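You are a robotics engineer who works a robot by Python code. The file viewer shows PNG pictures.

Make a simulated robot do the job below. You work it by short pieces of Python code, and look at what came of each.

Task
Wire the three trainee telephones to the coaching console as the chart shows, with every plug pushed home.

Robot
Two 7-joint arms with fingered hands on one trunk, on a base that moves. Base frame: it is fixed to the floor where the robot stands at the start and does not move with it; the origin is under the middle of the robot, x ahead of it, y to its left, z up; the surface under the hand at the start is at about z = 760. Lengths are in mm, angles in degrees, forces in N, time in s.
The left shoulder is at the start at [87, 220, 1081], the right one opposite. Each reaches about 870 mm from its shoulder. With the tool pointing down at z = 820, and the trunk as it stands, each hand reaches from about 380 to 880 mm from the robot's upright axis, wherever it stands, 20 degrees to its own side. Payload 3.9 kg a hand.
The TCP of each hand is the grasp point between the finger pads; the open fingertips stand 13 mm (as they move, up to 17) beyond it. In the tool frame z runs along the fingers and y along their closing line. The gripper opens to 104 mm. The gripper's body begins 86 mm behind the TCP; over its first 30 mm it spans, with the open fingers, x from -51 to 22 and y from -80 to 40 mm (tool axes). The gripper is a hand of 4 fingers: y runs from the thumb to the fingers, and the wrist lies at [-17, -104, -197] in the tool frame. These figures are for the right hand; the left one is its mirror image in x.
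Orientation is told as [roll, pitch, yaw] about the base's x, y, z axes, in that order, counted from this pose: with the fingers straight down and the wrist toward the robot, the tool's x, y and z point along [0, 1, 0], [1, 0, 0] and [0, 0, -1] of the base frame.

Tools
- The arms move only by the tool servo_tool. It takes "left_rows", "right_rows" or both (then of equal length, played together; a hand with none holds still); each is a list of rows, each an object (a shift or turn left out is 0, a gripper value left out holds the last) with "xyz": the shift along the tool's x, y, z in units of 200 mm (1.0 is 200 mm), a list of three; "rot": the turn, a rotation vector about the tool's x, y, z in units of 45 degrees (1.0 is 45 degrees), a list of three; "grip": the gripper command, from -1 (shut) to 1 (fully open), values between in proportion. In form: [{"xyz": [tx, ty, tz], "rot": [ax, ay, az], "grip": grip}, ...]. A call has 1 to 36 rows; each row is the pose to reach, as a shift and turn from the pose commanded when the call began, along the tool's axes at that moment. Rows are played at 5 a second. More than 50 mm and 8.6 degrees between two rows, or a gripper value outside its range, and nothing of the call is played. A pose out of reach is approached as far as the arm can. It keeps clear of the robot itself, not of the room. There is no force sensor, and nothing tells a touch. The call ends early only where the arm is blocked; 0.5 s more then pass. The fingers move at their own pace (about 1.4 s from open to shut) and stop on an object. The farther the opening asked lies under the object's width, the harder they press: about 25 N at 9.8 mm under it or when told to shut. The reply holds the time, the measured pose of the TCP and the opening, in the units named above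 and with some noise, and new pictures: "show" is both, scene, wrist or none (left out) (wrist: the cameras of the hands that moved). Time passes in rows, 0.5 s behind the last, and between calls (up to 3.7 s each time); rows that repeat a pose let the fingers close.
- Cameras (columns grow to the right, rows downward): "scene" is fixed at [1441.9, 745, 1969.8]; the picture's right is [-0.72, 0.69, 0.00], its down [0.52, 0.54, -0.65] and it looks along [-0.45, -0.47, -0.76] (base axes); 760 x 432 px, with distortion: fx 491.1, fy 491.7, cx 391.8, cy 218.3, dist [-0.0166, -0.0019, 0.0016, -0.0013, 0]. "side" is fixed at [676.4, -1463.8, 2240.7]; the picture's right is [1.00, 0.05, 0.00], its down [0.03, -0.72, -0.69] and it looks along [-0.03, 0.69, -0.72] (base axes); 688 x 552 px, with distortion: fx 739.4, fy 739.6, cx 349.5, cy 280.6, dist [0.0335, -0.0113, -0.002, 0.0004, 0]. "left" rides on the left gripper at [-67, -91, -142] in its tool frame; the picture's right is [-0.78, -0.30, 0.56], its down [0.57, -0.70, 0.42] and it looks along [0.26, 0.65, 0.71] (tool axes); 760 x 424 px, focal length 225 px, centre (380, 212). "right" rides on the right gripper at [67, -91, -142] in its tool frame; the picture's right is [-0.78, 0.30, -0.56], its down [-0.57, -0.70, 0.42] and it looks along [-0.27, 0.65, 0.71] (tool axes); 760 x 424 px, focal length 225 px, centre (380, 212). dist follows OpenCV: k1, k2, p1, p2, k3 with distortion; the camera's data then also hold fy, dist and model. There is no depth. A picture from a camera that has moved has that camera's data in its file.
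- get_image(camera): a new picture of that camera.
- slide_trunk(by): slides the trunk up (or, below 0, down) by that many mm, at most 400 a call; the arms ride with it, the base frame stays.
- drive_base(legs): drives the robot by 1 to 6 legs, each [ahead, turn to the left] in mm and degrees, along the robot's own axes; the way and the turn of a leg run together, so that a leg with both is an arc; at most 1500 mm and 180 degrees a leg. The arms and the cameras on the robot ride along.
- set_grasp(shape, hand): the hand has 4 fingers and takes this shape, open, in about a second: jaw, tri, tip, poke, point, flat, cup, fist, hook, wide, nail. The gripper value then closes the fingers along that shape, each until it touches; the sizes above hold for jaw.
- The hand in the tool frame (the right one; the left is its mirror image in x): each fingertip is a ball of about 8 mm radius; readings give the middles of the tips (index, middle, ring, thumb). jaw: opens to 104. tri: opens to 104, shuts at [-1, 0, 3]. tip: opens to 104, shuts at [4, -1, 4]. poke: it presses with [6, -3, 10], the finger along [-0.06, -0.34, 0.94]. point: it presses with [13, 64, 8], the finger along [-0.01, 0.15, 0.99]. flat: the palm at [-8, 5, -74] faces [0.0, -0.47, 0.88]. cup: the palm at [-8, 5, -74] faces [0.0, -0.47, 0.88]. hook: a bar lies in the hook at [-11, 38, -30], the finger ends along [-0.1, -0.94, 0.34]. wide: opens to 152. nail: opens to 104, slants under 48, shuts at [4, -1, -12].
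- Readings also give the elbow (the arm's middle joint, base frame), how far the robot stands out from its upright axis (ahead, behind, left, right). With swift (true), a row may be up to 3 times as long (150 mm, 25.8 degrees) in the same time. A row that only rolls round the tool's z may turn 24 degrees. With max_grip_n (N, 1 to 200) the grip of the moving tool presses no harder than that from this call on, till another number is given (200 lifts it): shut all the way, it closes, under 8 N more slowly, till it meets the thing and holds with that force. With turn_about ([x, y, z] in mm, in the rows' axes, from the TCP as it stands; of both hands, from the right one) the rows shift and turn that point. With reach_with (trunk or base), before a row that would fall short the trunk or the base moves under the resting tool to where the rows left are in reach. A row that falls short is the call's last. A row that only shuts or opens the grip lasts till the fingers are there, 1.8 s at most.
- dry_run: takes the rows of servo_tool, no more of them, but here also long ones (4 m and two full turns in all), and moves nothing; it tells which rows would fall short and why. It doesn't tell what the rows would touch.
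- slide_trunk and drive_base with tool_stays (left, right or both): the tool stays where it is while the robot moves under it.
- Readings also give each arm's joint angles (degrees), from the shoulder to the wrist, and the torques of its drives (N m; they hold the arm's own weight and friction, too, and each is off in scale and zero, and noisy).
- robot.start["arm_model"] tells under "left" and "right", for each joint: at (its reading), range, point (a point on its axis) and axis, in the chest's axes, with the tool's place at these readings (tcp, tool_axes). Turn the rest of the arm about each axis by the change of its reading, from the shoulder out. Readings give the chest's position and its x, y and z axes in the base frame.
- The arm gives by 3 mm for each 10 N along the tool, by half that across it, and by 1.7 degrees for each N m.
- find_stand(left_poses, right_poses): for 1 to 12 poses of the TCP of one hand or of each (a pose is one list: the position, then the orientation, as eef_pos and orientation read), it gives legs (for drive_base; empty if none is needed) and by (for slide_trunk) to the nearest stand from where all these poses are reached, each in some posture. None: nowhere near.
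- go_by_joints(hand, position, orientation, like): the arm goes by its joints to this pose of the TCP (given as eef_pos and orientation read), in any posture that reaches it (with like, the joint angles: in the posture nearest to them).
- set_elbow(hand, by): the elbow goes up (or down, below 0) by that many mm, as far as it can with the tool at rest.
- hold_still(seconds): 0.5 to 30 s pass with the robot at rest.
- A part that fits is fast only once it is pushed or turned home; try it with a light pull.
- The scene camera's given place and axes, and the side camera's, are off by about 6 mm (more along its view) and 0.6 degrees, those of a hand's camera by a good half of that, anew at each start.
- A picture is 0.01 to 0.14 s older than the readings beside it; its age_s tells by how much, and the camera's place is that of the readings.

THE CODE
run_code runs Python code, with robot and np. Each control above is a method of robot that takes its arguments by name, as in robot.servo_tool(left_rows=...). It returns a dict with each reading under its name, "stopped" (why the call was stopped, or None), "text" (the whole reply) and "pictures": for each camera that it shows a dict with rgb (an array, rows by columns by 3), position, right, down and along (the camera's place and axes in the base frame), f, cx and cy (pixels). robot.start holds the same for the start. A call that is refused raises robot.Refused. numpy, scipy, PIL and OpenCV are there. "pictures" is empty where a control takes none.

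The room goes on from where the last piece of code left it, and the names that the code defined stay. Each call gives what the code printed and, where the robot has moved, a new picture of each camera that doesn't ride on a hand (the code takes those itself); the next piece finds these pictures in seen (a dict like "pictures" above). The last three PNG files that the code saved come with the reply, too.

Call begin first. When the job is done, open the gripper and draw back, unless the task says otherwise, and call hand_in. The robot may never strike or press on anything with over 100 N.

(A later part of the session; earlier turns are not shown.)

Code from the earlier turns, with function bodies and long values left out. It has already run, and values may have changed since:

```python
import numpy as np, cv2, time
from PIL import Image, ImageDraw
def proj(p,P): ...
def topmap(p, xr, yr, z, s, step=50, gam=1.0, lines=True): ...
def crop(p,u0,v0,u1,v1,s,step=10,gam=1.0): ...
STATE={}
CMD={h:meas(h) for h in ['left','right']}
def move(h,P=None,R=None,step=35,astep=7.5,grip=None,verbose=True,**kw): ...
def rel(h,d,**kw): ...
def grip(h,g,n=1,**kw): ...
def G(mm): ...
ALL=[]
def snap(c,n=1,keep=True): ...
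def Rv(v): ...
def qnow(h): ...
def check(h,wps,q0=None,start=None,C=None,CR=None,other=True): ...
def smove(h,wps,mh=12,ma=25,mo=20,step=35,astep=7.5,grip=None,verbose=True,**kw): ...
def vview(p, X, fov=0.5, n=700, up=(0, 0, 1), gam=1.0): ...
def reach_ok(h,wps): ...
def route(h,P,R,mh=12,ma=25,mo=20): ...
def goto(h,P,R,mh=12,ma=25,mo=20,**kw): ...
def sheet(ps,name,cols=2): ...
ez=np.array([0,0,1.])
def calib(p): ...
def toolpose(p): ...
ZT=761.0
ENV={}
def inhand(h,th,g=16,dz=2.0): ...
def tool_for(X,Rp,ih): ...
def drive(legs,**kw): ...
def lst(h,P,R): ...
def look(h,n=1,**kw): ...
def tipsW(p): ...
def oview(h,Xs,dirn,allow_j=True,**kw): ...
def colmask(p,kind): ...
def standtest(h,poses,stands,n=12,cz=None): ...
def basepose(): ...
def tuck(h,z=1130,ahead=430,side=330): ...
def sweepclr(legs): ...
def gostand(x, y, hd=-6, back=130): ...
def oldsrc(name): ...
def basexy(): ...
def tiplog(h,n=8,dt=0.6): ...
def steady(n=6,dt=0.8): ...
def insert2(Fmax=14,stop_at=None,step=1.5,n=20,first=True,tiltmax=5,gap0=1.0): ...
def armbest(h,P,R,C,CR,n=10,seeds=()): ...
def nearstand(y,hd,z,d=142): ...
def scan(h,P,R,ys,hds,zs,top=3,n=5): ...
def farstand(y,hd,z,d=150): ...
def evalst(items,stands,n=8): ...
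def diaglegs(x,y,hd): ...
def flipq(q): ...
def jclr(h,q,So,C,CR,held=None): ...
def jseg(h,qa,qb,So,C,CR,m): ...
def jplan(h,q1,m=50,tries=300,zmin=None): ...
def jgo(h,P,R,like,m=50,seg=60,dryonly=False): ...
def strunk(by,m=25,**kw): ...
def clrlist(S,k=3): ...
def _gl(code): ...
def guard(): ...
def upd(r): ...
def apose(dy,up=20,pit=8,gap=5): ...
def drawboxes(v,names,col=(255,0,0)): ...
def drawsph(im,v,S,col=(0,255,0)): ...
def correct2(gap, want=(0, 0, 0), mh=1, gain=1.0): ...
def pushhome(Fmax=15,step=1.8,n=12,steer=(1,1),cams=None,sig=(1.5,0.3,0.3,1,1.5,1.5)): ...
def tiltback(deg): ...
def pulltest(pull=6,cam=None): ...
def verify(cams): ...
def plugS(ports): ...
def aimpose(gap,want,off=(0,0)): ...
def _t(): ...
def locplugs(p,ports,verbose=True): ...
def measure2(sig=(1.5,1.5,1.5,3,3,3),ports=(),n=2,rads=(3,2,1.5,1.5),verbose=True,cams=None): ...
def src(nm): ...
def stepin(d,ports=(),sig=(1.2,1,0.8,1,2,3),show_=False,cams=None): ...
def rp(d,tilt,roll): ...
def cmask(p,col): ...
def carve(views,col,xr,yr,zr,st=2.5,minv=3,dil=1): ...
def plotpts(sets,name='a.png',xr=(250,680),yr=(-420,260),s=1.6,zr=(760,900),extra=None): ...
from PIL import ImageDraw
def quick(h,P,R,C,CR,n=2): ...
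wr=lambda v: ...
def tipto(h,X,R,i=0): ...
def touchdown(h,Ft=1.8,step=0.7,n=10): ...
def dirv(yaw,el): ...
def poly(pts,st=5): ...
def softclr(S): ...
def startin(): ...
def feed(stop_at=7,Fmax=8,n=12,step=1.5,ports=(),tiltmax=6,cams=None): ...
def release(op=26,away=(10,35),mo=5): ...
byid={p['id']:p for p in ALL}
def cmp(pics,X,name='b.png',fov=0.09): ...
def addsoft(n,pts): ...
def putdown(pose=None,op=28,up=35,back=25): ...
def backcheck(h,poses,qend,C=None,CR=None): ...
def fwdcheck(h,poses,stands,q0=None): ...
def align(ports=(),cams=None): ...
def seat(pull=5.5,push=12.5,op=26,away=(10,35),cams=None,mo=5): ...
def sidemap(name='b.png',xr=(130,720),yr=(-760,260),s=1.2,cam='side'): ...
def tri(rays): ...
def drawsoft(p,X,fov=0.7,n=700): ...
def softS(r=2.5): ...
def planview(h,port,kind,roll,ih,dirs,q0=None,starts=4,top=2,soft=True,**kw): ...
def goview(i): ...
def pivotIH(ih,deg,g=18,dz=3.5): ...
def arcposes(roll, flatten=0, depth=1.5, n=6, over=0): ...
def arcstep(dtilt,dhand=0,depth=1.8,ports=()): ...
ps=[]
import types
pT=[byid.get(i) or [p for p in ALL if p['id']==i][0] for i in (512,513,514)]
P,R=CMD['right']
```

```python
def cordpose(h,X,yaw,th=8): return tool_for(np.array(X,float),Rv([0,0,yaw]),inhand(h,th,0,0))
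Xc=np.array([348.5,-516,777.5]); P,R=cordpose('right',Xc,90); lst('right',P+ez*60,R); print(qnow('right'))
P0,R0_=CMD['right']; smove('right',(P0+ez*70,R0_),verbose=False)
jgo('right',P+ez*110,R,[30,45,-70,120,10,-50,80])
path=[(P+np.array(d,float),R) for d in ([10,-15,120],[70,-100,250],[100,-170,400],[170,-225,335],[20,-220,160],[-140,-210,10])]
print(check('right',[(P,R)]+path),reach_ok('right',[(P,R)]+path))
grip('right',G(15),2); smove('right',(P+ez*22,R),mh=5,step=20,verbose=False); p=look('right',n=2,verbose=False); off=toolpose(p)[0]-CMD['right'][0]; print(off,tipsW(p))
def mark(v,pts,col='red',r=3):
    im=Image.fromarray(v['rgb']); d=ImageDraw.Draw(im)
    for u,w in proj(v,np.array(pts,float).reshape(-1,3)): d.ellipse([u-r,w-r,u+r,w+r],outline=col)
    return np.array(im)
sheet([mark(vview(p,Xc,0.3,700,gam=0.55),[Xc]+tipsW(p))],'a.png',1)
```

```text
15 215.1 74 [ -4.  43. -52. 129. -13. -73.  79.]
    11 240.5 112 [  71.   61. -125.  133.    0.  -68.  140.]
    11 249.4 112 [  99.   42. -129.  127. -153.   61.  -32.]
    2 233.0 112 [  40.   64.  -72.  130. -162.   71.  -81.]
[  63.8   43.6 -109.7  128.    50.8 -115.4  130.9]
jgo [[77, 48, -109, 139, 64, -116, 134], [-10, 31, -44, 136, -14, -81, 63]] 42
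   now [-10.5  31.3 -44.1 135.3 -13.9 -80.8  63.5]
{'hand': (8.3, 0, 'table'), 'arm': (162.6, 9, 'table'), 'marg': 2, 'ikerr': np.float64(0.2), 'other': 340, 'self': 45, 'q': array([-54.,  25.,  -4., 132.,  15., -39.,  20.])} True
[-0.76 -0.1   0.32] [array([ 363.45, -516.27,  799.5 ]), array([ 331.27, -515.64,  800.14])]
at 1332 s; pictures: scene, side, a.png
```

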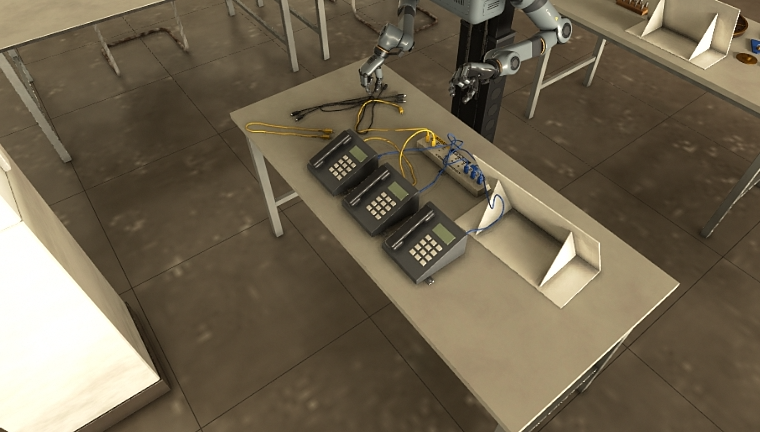

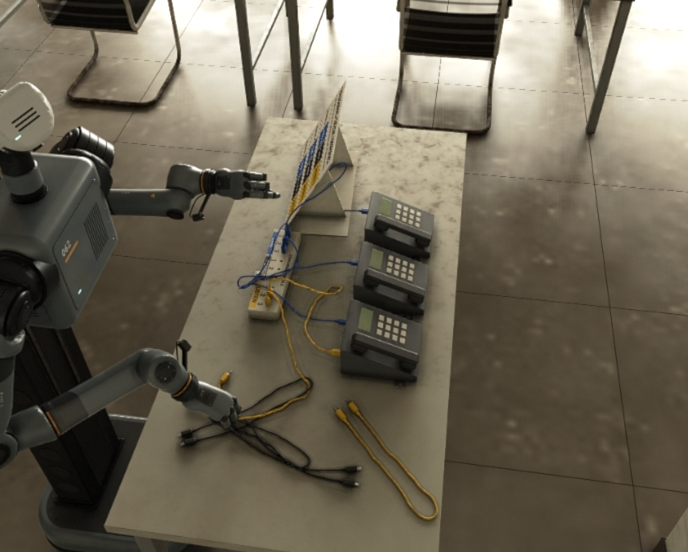

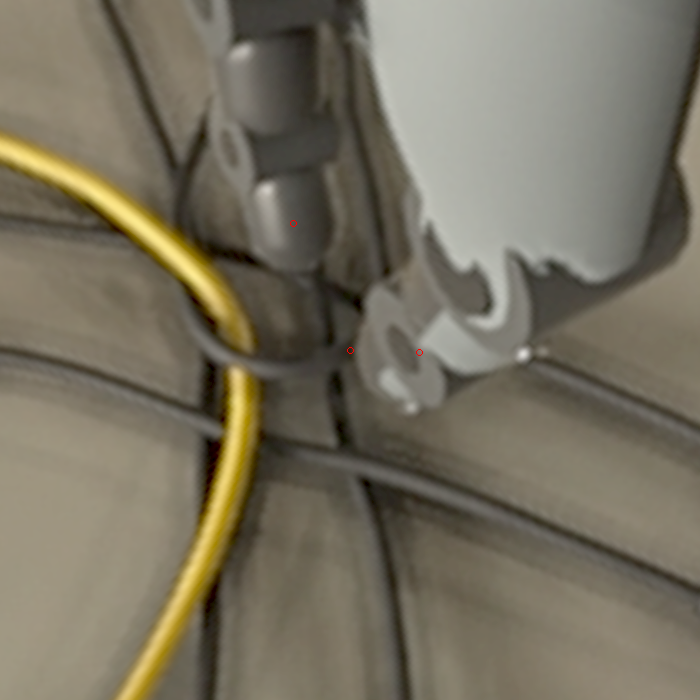

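```python
move('right',P-off-ez*0.5,R,step=4,verbose=False); grip('right',-1,3,max_grip_n=10); upd(robot.hold_still(seconds=1)); p1=snap('right'); calib(p1)
print(STATE['right_finger_gap'],np.array(STATE['right_fingertips'])[[0,3]].ravel())
rel('right',[0,0,28],step=5,verbose=False); p2=look('right',n=2,verbose=False); print(STATE['right_finger_gap'],np.array(STATE['right_fingertips'])[[0,3]].ravel())
sheet([vview(p1,Xc,0.35,650,gam=0.55),vview(p2,Xc+ez*20,0.35,650,gam=0.55)],'a.png',2)
```

```text
0.0 [ 7.4  5.   5.2  1.  -7.3  3.9]
0.0 [ 6.5  3.5  5.1  1.  -7.3  3.9]
at 1338 s; pictures: scene, side, a.png
```

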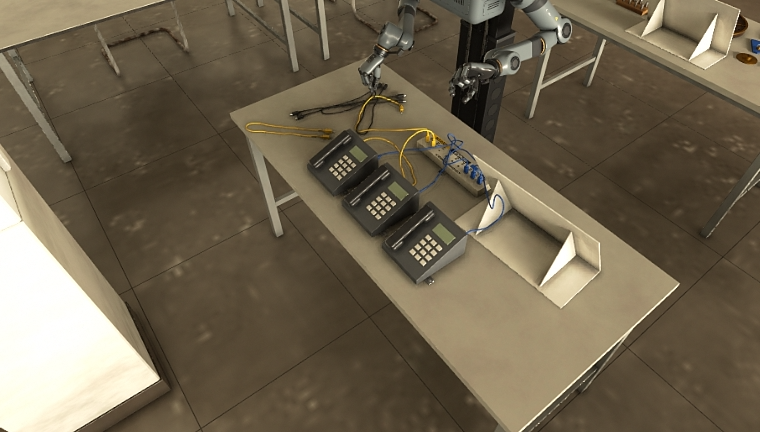

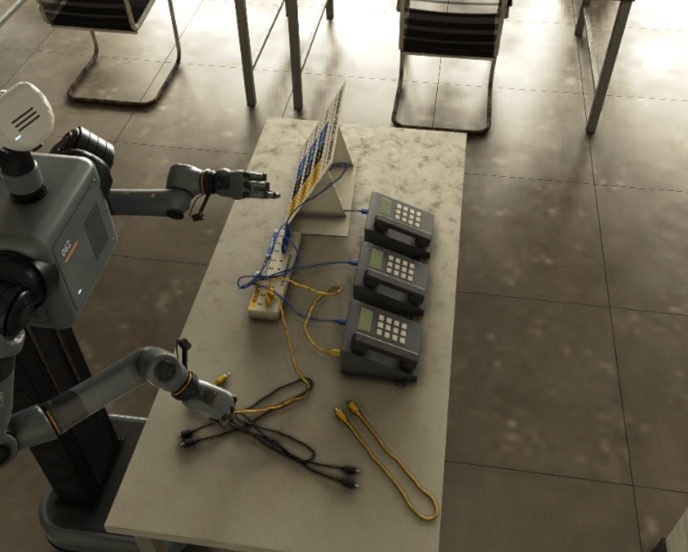

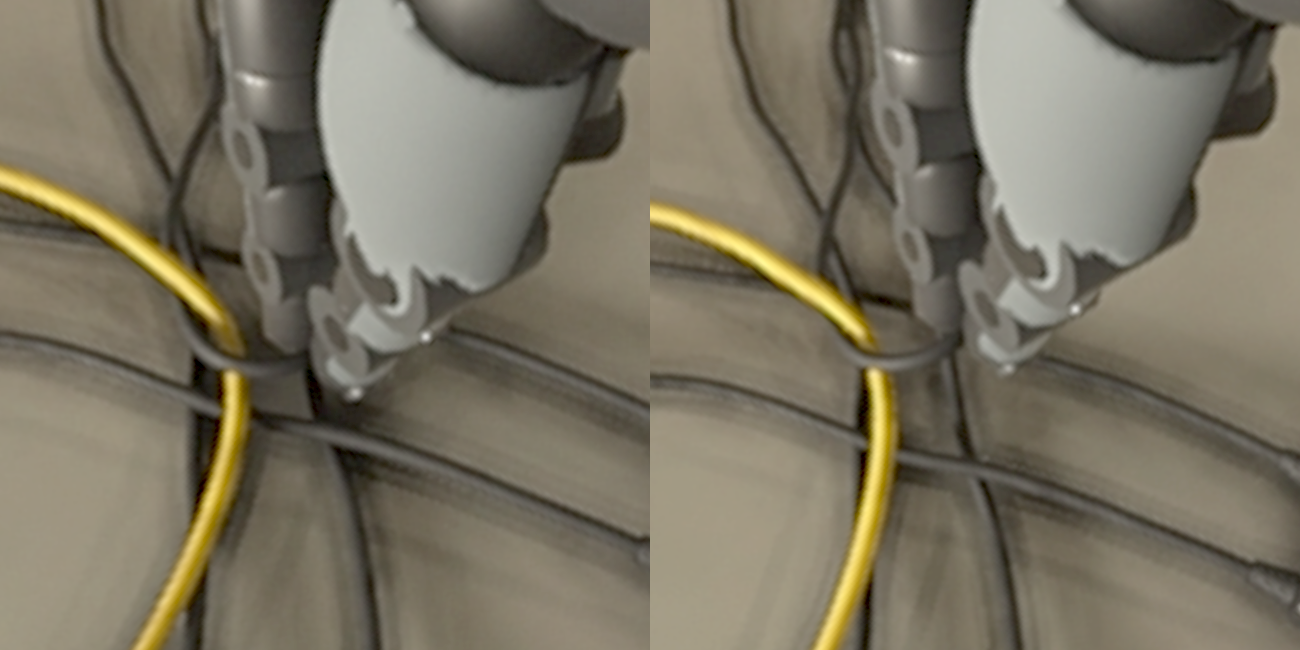

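```python
def both(name='b.png',box1=(270,30,480,200),box2=(150,250,450,530)):
    a=robot.get_image(camera='scene')['pictures']['scene']; b=robot.get_image(camera='side')['pictures']['side']
    sheet([np.array(crop(a,*box1,4,1000,gam=0.75)),np.array(crop(b,*box2,2.5,1000,gam=0.75))],name,2)
smove('right',[(P+np.array([15,-30,90]),R),(P+np.array([50,-85,160]),R)],step=8,verbose=False); upd(robot.hold_still(seconds=1))
print(STATE['right_finger_gap'],np.array(STATE['right_fingertips'])[[0,3]].ravel()); p=look('right',n=2,verbose=False)
sheet([vview(p,CMD['right'][0]-ez*70,0.7,750,gam=0.55)],'a.png',1); both()
```

```text
0.0 [ 6.5  3.5  5.1  0.6 -5.2  3.7]
at 1344 s; pictures: scene, side, a.png, b.png
```

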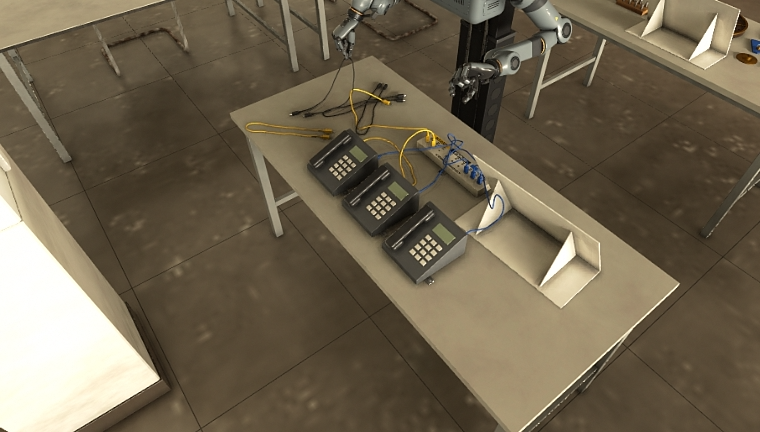

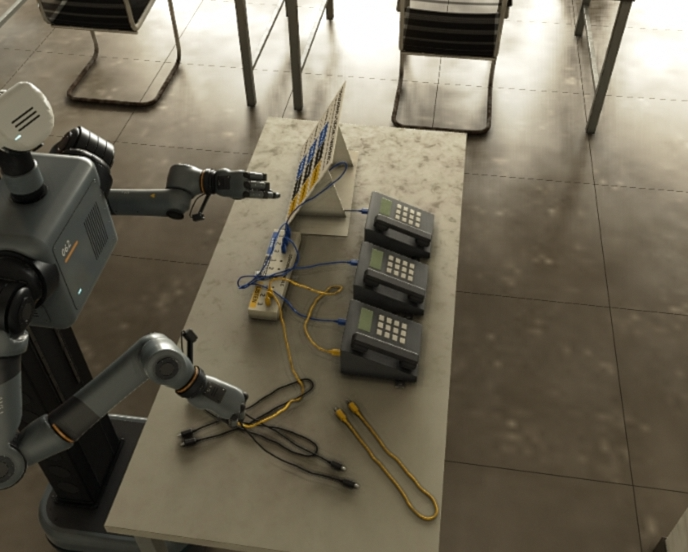

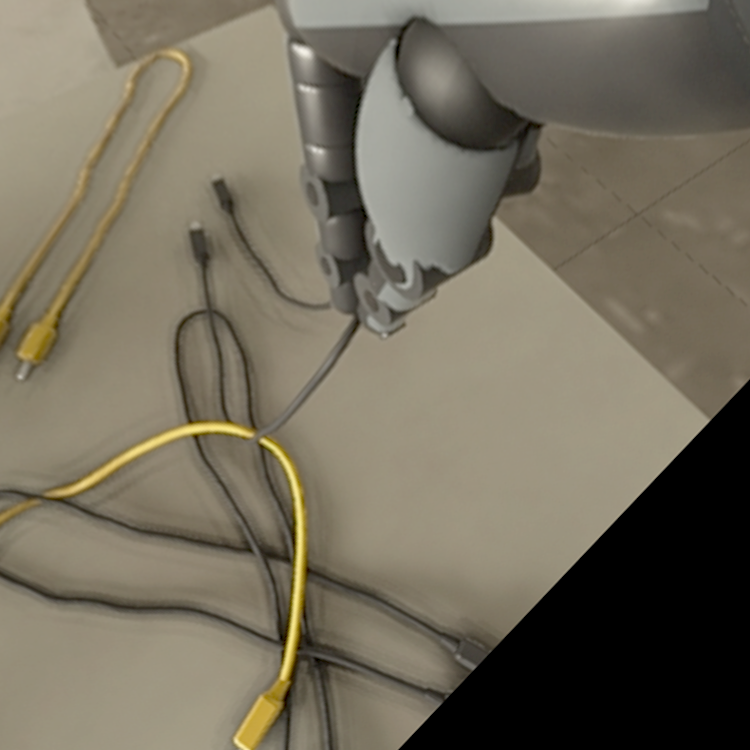

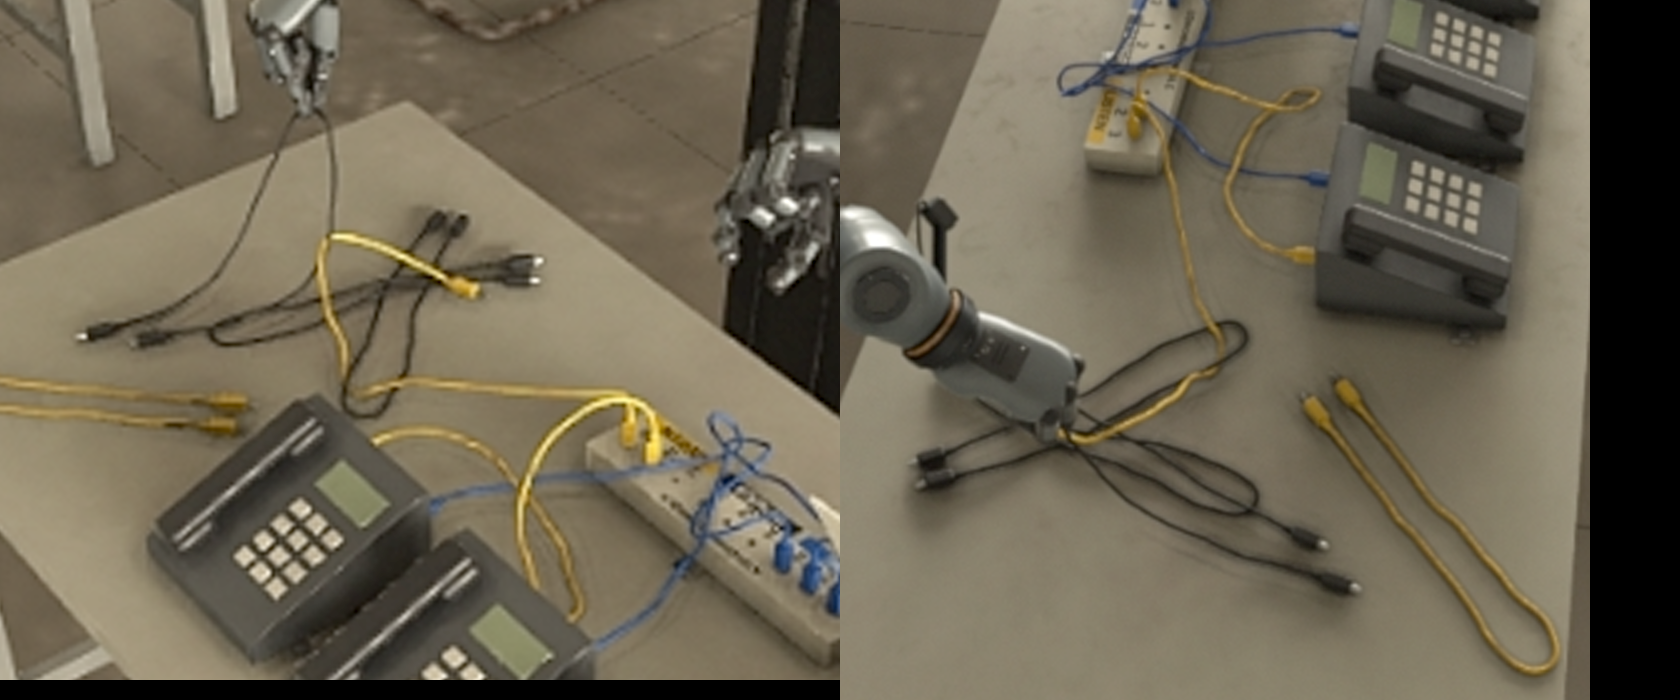

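```python
smove('right',[(P+np.array([75,-95,270]),R)],step=8,verbose=False); upd(robot.hold_still(seconds=1))
print(STATE['right_finger_gap'],np.array(STATE['right_fingertips'])[[0,3]].ravel(),qnow('right')); p=look('right',n=2,verbose=False)
sheet([vview(p,CMD['right'][0]-ez*100,0.6,750,gam=0.55)],'a.png',1); both(box1=(250,0,480,170))
```

```text
0.0 [ 6.5  3.5  5.1  0.6 -5.2  3.7] [  10.4   36.8  -16.2  140.7   21.6 -101.3   53.6]
at 1349 s; pictures: scene, side, a.png, b.png
```

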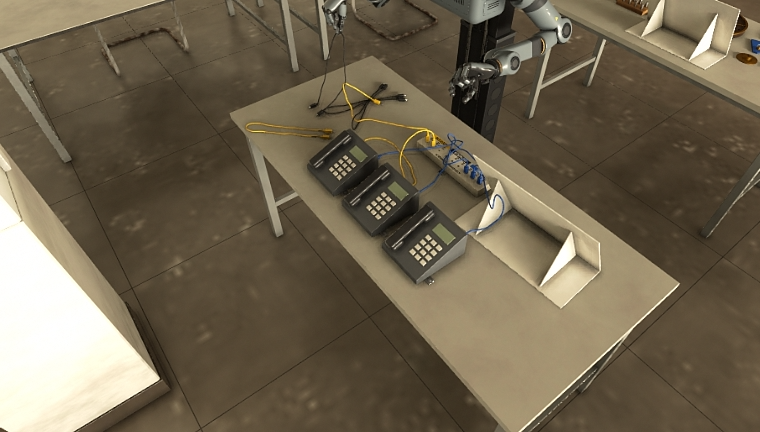

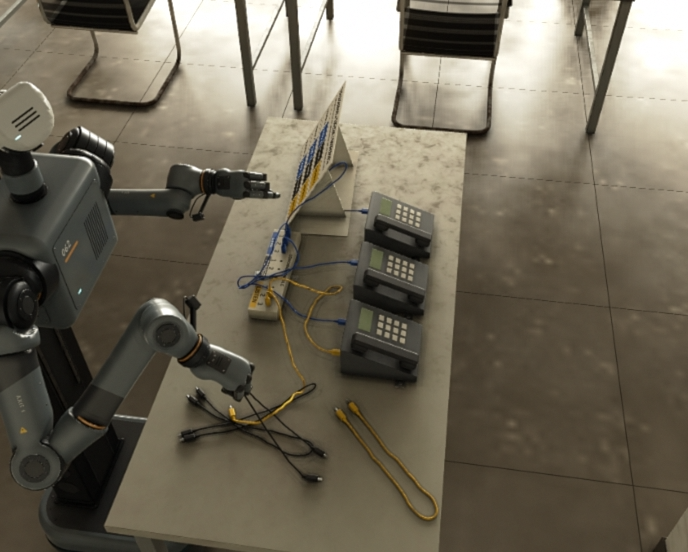

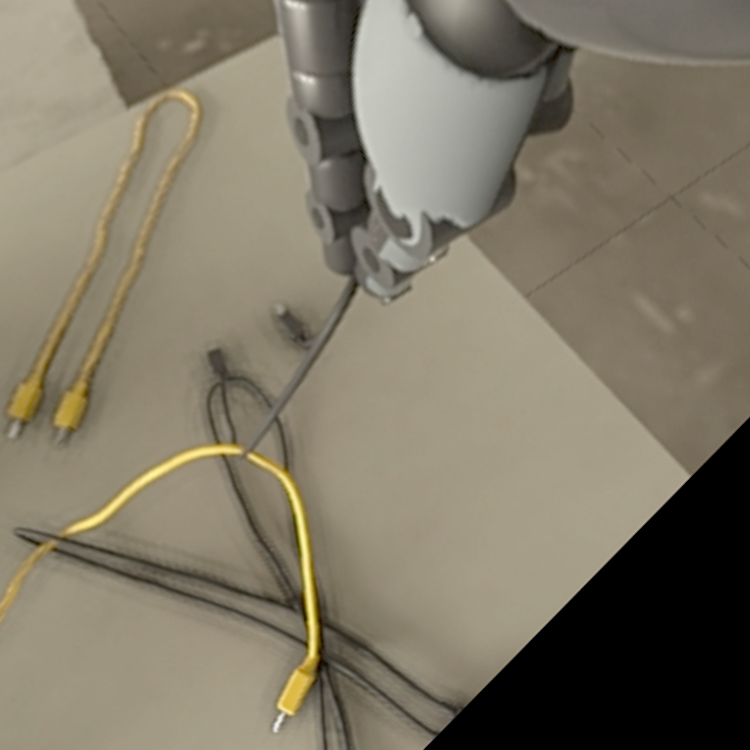

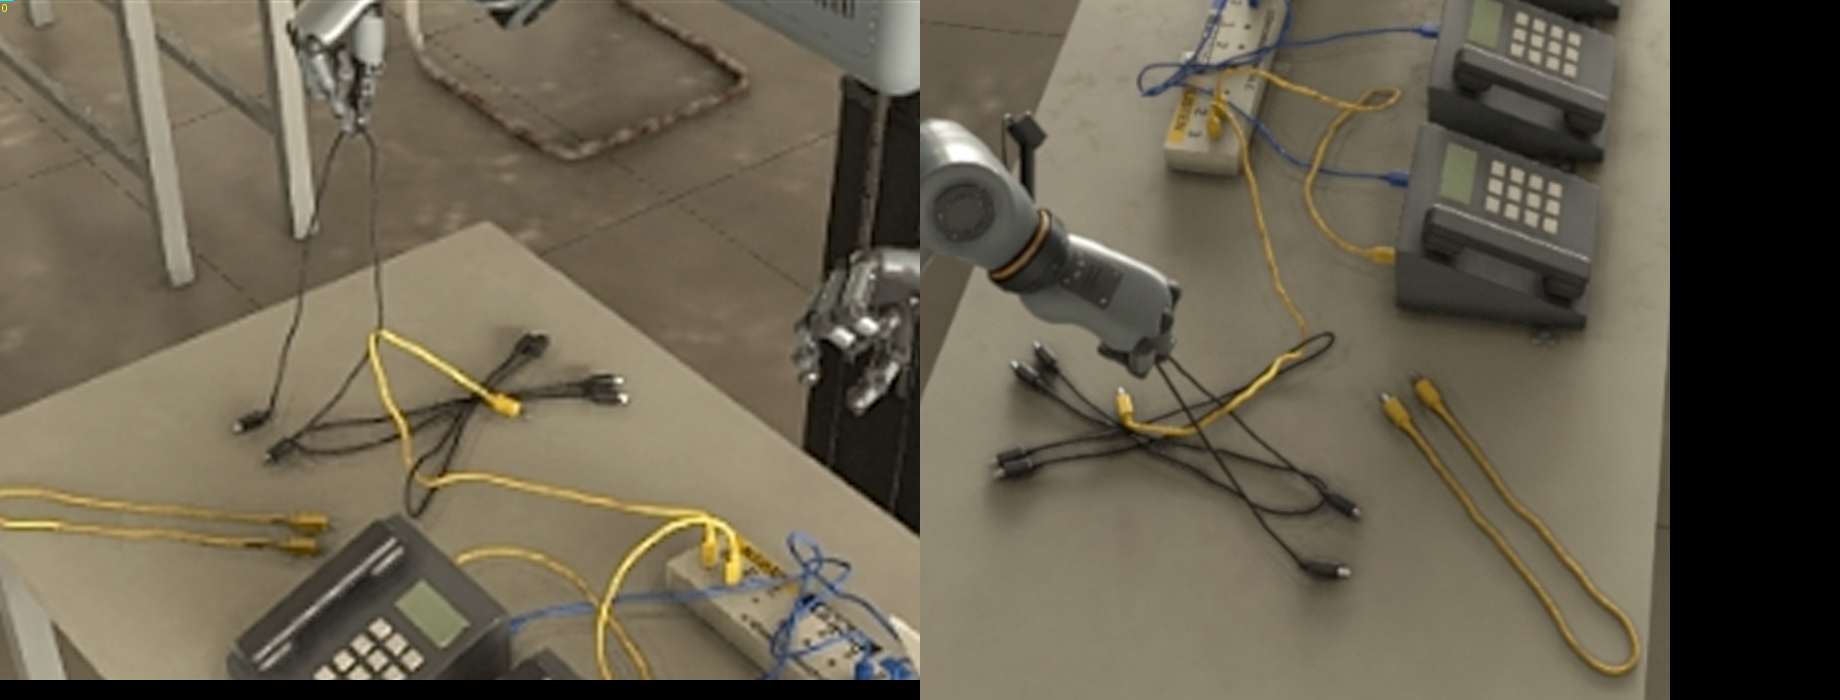

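```python
smove('right',[(P+np.array([130,-95,375]),R)],step=8,verbose=False); upd(robot.hold_still(seconds=1))
print(STATE['right_finger_gap'],np.array(STATE['right_fingertips'])[[0,3]].ravel(),qnow('right')); p=look('right',n=2,verbose=False)
sheet([vview(p,CMD['right'][0]-ez*200,0.5,750,gam=0.55)],'a.png',1); both(box1=(250,0,480,170))
```

```text
0.0 [ 6.5  3.5  5.1  0.6 -5.2  3.7] [  34.7   44.9  -14.3  131.    41.1 -108.8   60.3]
at 1355 s; pictures: scene, side, a.png, b.png
```

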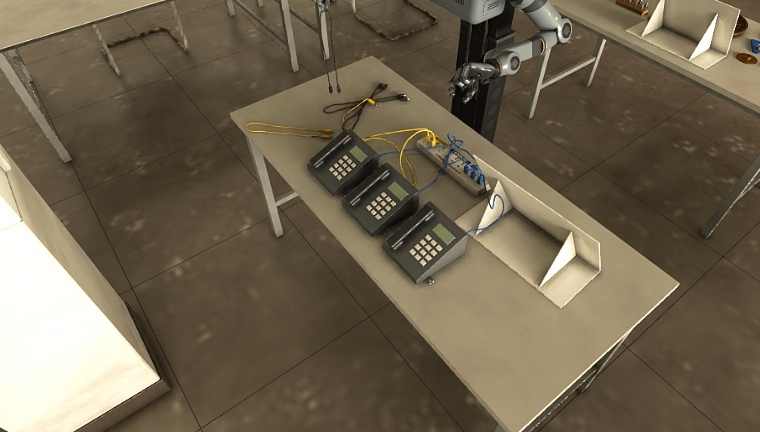

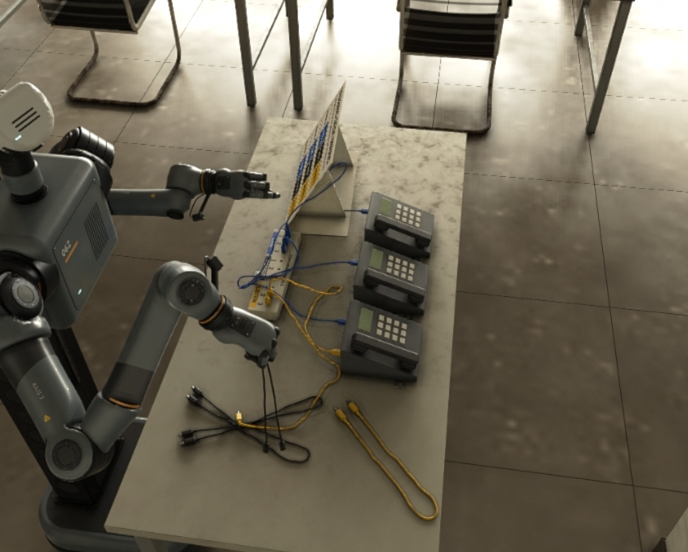

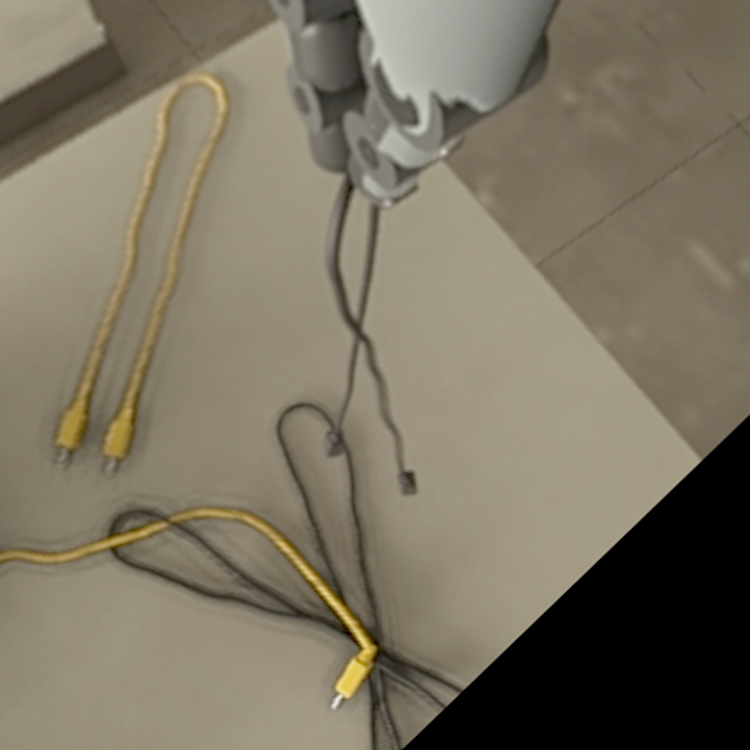

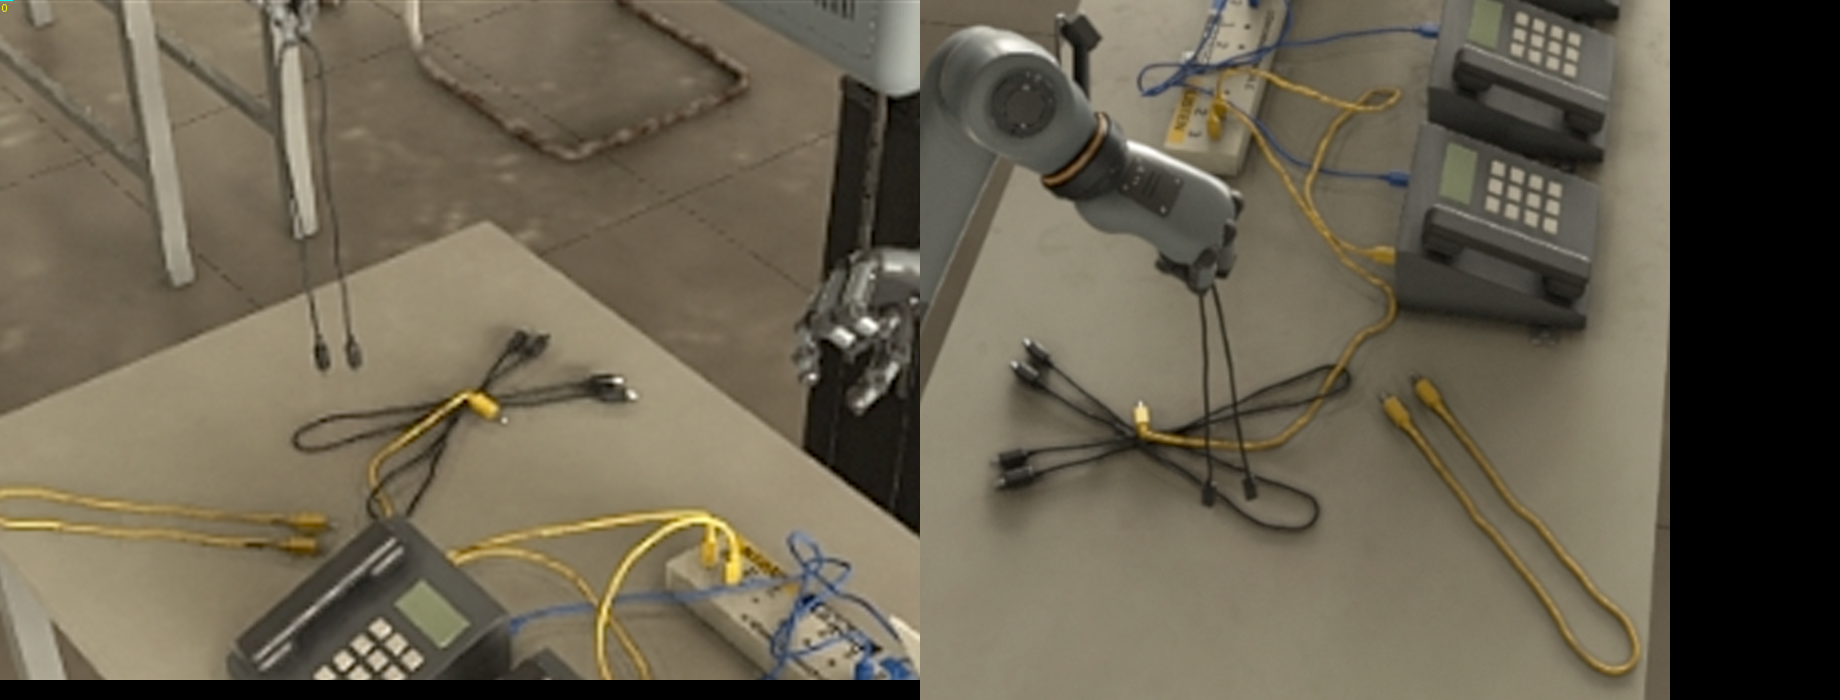

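```python
R6=Rv([0,0,-6])@R; cp=lambda x,y,z:(np.array([x,y,z])+R6@R.T@(P-Xc),R6)
w=[cp(560,-740,1140),cp(575,-745,1110)]; w2=[cp(520,-740,1070),cp(400,-730,975),cp(300,-720,870),cp(240,-714,790),cp(228,-713,773)]
print(check('right',w+w2),reach_ok('right',w+w2))
smove('right',w,step=8,verbose=False); upd(robot.hold_still(seconds=3))
smove('right',w2[:3],step=8,verbose=False); both(box1=(220,0,450,170),box2=(100,300,450,552))
```

```text
{'hand': (3.8, 0, 'table'), 'arm': (169.5, 9, 'table'), 'marg': 5, 'ikerr': np.float64(0.2), 'other': 411, 'self': 118, 'q': array([-50.,  30., -12., 128.,  -2., -38.,  44.])} True
at 1376 s; pictures: scene, side, b.png
```

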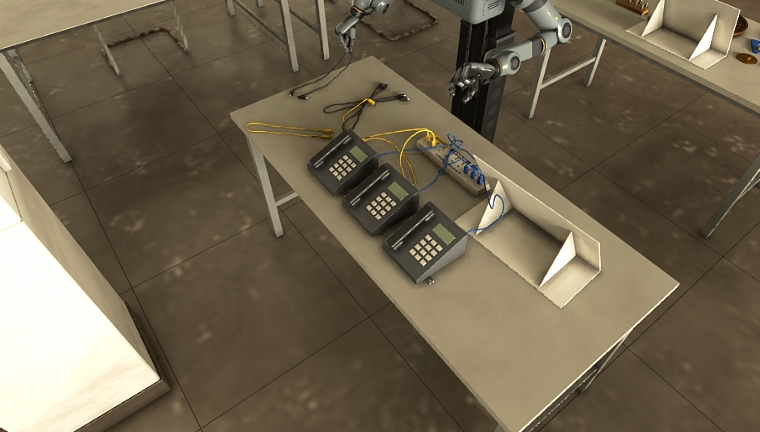

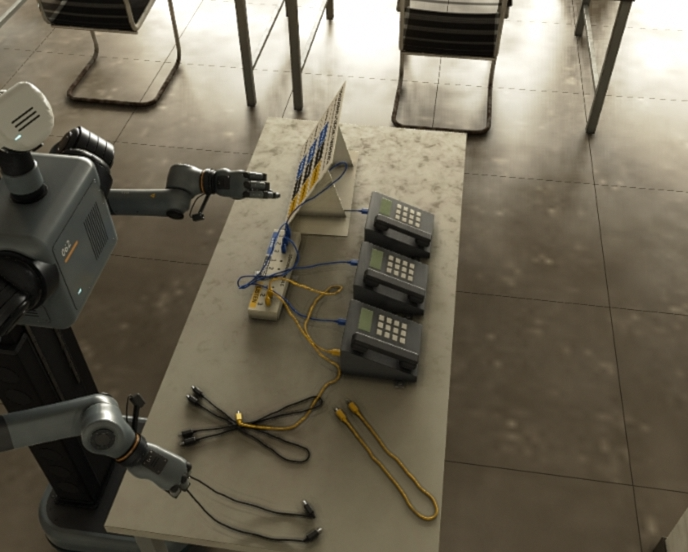

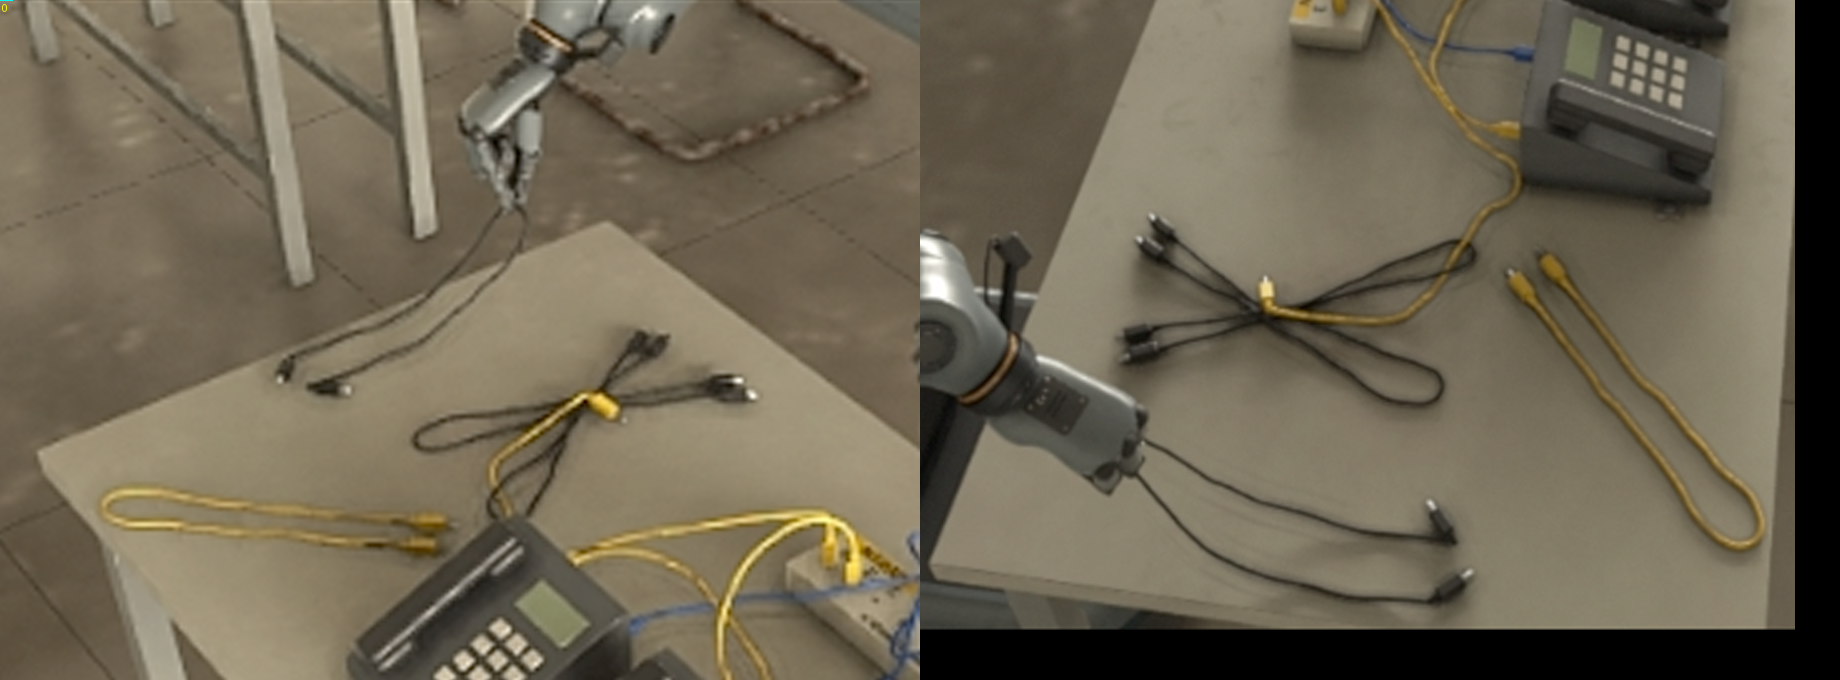

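```python
w2=[cp(250,-690,815),cp(200,-675,785),cp(196,-674,772)]; print(check('right',w2),reach_ok('right',w2))
smove('right',w2,step=7,mh=1,verbose=False); grip('right',G(20),3); rel('right',[0,0,40],step=6,verbose=False); p=look('right',verbose=False)
rel('right',[60,30,90],verbose=False); sidemap('b.png',xr=(100,950),yr=(-830,-250),s=1.4)
```

```text
{'hand': (2.8, 0, 'table'), 'arm': (178.2, 9, 'table'), 'marg': 6, 'ikerr': np.float64(0.0), 'other': 408, 'self': 69, 'q': array([-56.,  31., -18., 129., -15., -34.,  54.])} True
!! STOP None [-28.33 -15.15 -41.83] [0.02 0.01 0.22]
t: 1386.1
left_eef_pos: [418.4, -30.2, 1066.3]
left_orientation: [63.4, -35.4, -50.6]
left_finger_gap: 24.5
left_shape: tip
left_fingertips: [[-8.3, 20.2, 4.5], [11.3, -4.0, -46.3], [30.3, -7.1, -54.3], [-0.2, -22.0, 3.7]]
left_joint angles: [-48.2, 20.0, 6.2, 143.7, 2.6, -2.8, -25.8]
left_joint torques: [-1.03, 3.01, 3.77, 8.3, -0.8, 0.93, 0.04]
left_elbow: [-146.4, -56.3, 1062.4]
right_eef_pos: [226.7, -663.6, 862.9]
right_orientation: [8.2, 0.5, -21.9]
right_finger_gap: 22.1
right_shape: tip
right_fingertips: [[6.8, 17.2, 3.9], [-11.2, -3.4, -46.5], [-30.5, -6.9, -54.2], [-0.2, -19.4, 3.2]]
right_joint angles: [-49.7, 72.0, -22.3, 143.8, -19.2, -48.2, 94.3]
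right_joint torques: [-1.14, 5.
Traceback (most recent call last):
  File "code281", line 3, in <module>
    rel('right',[60,30,90],verbose=False); sidemap('b.png',xr=(100,950),yr=(-830,-250),s=1.4)
    ~~~^^^^^^^^^^^^^^^^^^^^^^^^^^^^^^^^^^
  File "code6", line 39, in rel
    def rel(h,d,**kw): return move(h,CMD[h][0]+np.array(d,float),**kw)
                              ~~~~^^^^^^^^^^^^^^^^^^^^^^^^^^^^^^^^^^^^
  File "code6", line 38, in move
    return play(h,rows_to(h,[(P,R)],step,astep),grip,verbose,**kw)
  File "code6", line 33, in play
    print('!! STOP',r['stopped'],e,a); print(r['text'][:700]); CMD[h]=meas(h); raise RuntimeError('stopped')
                                                                               ^^^^^^^^^^^^^^^^^^^^^^^^^^^^^
RuntimeError: stopped
at 1386 s; pictures: scene, side
```

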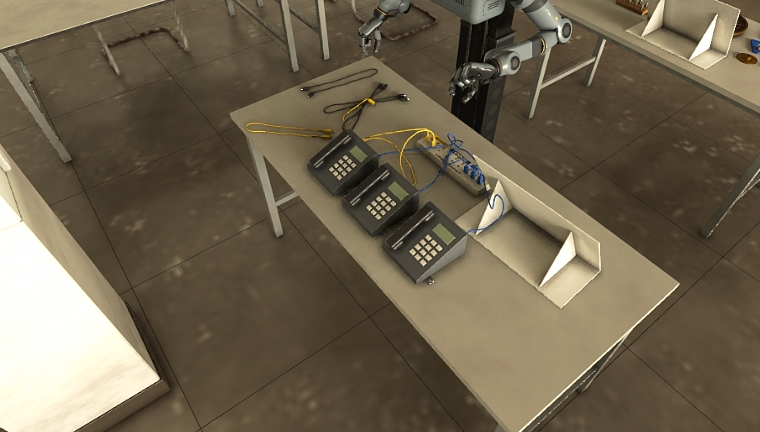

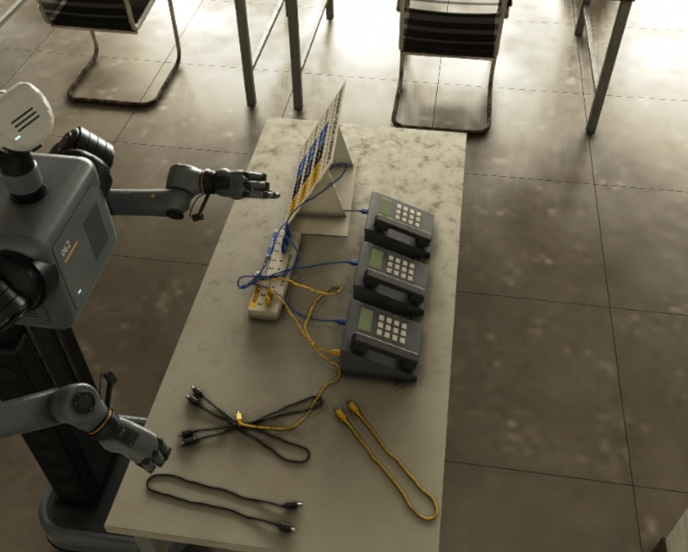

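```python
P0,R0_=CMD['right']; smove('right',(P0+np.array([180,60,20]),R0_),verbose=False)
Xk=np.array([545,-450,772.]); P,R=cordpose('right',Xk,110); goto('right',P+np.array([-10,-35,70]),R,verbose=False)
pK=[look('right',n=2)]; rel('right',[60,0,0],verbose=False); pK.append(look('right',n=2))
sheet([np.array(topmap(p,(330,630),(-560,-340),ZT+6,3,20,gam=0.55,lines=False)) for p in pK],'a.png',2); print([p['position'] for p in pK])
```

```text
loc 524 right {'C': 14} out 3 med 0.25 d [ 0.7   0.56  0.07  0.01  0.02 -0.06]
loc 525 right {'C': 11, 'tC': 1} out 6 med 0.22 d [ 0.22 -0.67 -0.15 -0.04  0.05 -0.07]
[array([ 438.95, -449.16,  997.31]), array([ 499.01, -450.43,  998.87])]
at 1391 s; pictures: scene, side, a.png
```

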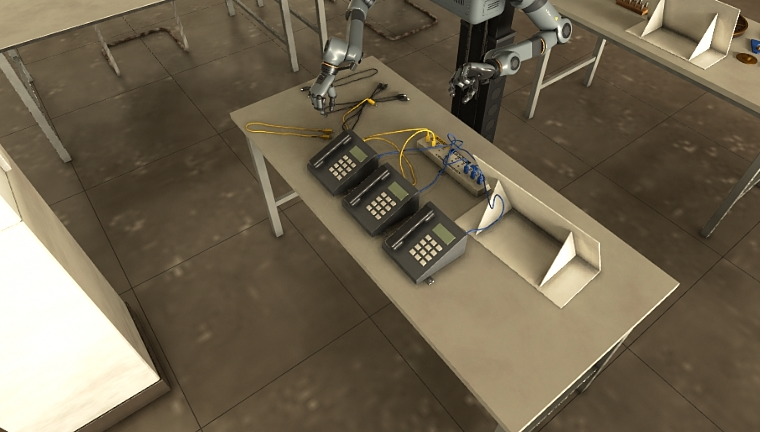

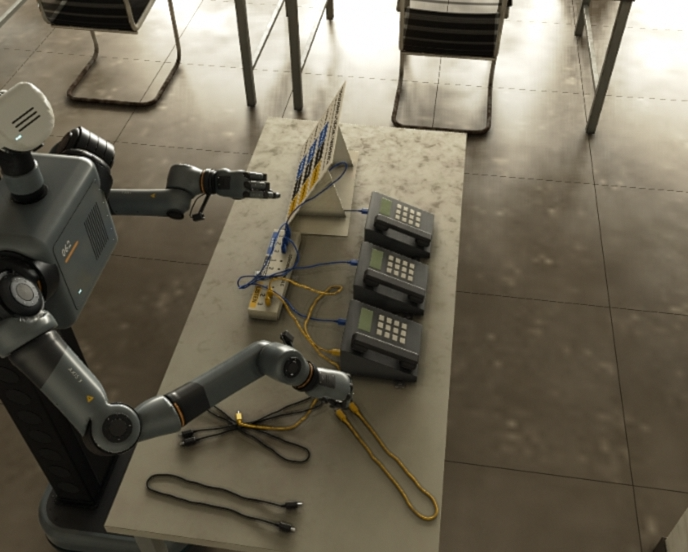

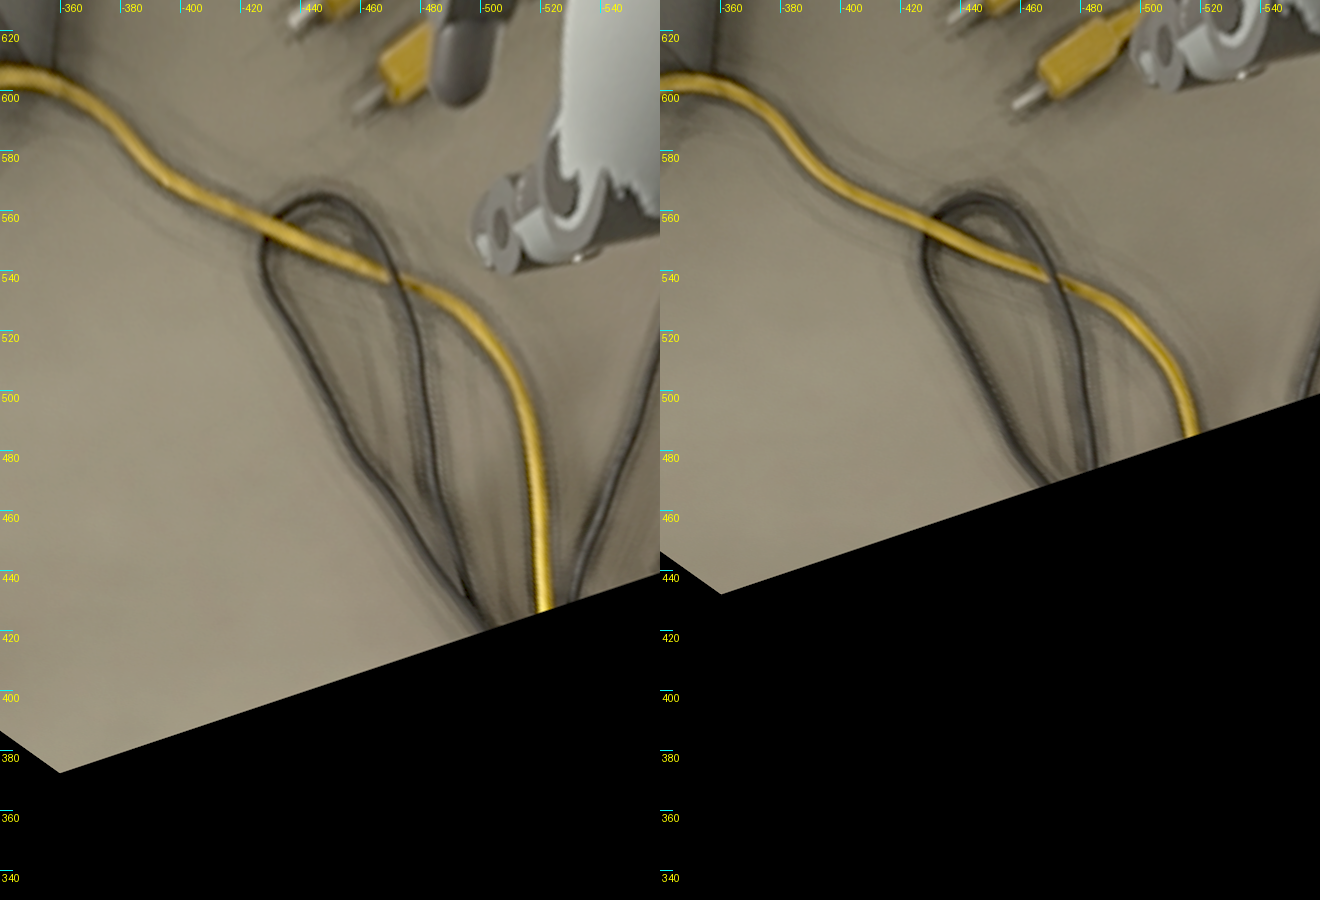

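```python
rel('right',[0,0,60],verbose=False); drive([[55,0]])
Xc=np.array([520,-477.5,769.6]); P,R=cordpose('right',Xc,3); lst('right',P+ez*60,R); print(qnow('right'))
def cpz(x,y,z,yaw): return cordpose('right',[x,y,z],yaw)
path=[cpz(500,-490,880,3),cpz(450,-510,1020,20),cpz(450,-510,1200,40),cpz(555,-535,1190,50),cpz(565,-545,1140,50),cpz(660,-660,980,55),cpz(735,-755,775,60)]
w=route('right',P+ez*40,R); print(check('right',w+[(P,R)]+path),reach_ok('right',w+[(P,R)]+path))
for k in range(len(path)): print(k,check('right',w+[(P,R)]+path[:k+1])['q'])
```

```text
drive None [19.6, -381.0, -5.7] [17.5, -376.6, 1252.8]
    24 175.4 199 [  83.   18. -105.   67. -100.   91.  -11.]
    4 171.3 178 [  59.   19.  -71.   70. -137.  111.  -21.]
    3 177.7 199 [  91.   17. -116.   90.   89.  -84. -169.]
    2 170.7 -15 [  18.  -21.  -25.   68.  -43. -111.  129.]
[ 40.7  35.1 -51.9  93.1  30.3 -61.   53.2]
{'hand': (0.4, 0, 'table'), 'arm': (131.9, 9, 'phC'), 'marg': 2, 'ikerr': np.float64(102.8), 'other': 227, 'self': -93, 'q': array([ 49.,   7.,   7.,  21., -23., -40.,  62.])} False
0 [  11.  -21.  -26.   82.  -50. -113.  120.]
1 [  -1.  -21.  -36.  113.  -65. -113.   86.]
2 [  17.  -21.  -32.  125.  -65. -113.   54.]
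3 [  44.  -21.   -6.  103.  -50. -113.   47.]
4 [  39.  -21.   -7.  103.  -49. -113.   49.]
5 [ 34. -10.   6.  85. -33. -87.  49.]
6 [ 49.   7.   7.  21. -23. -40.  62.]
at 1394 s; pictures: scene, side
```

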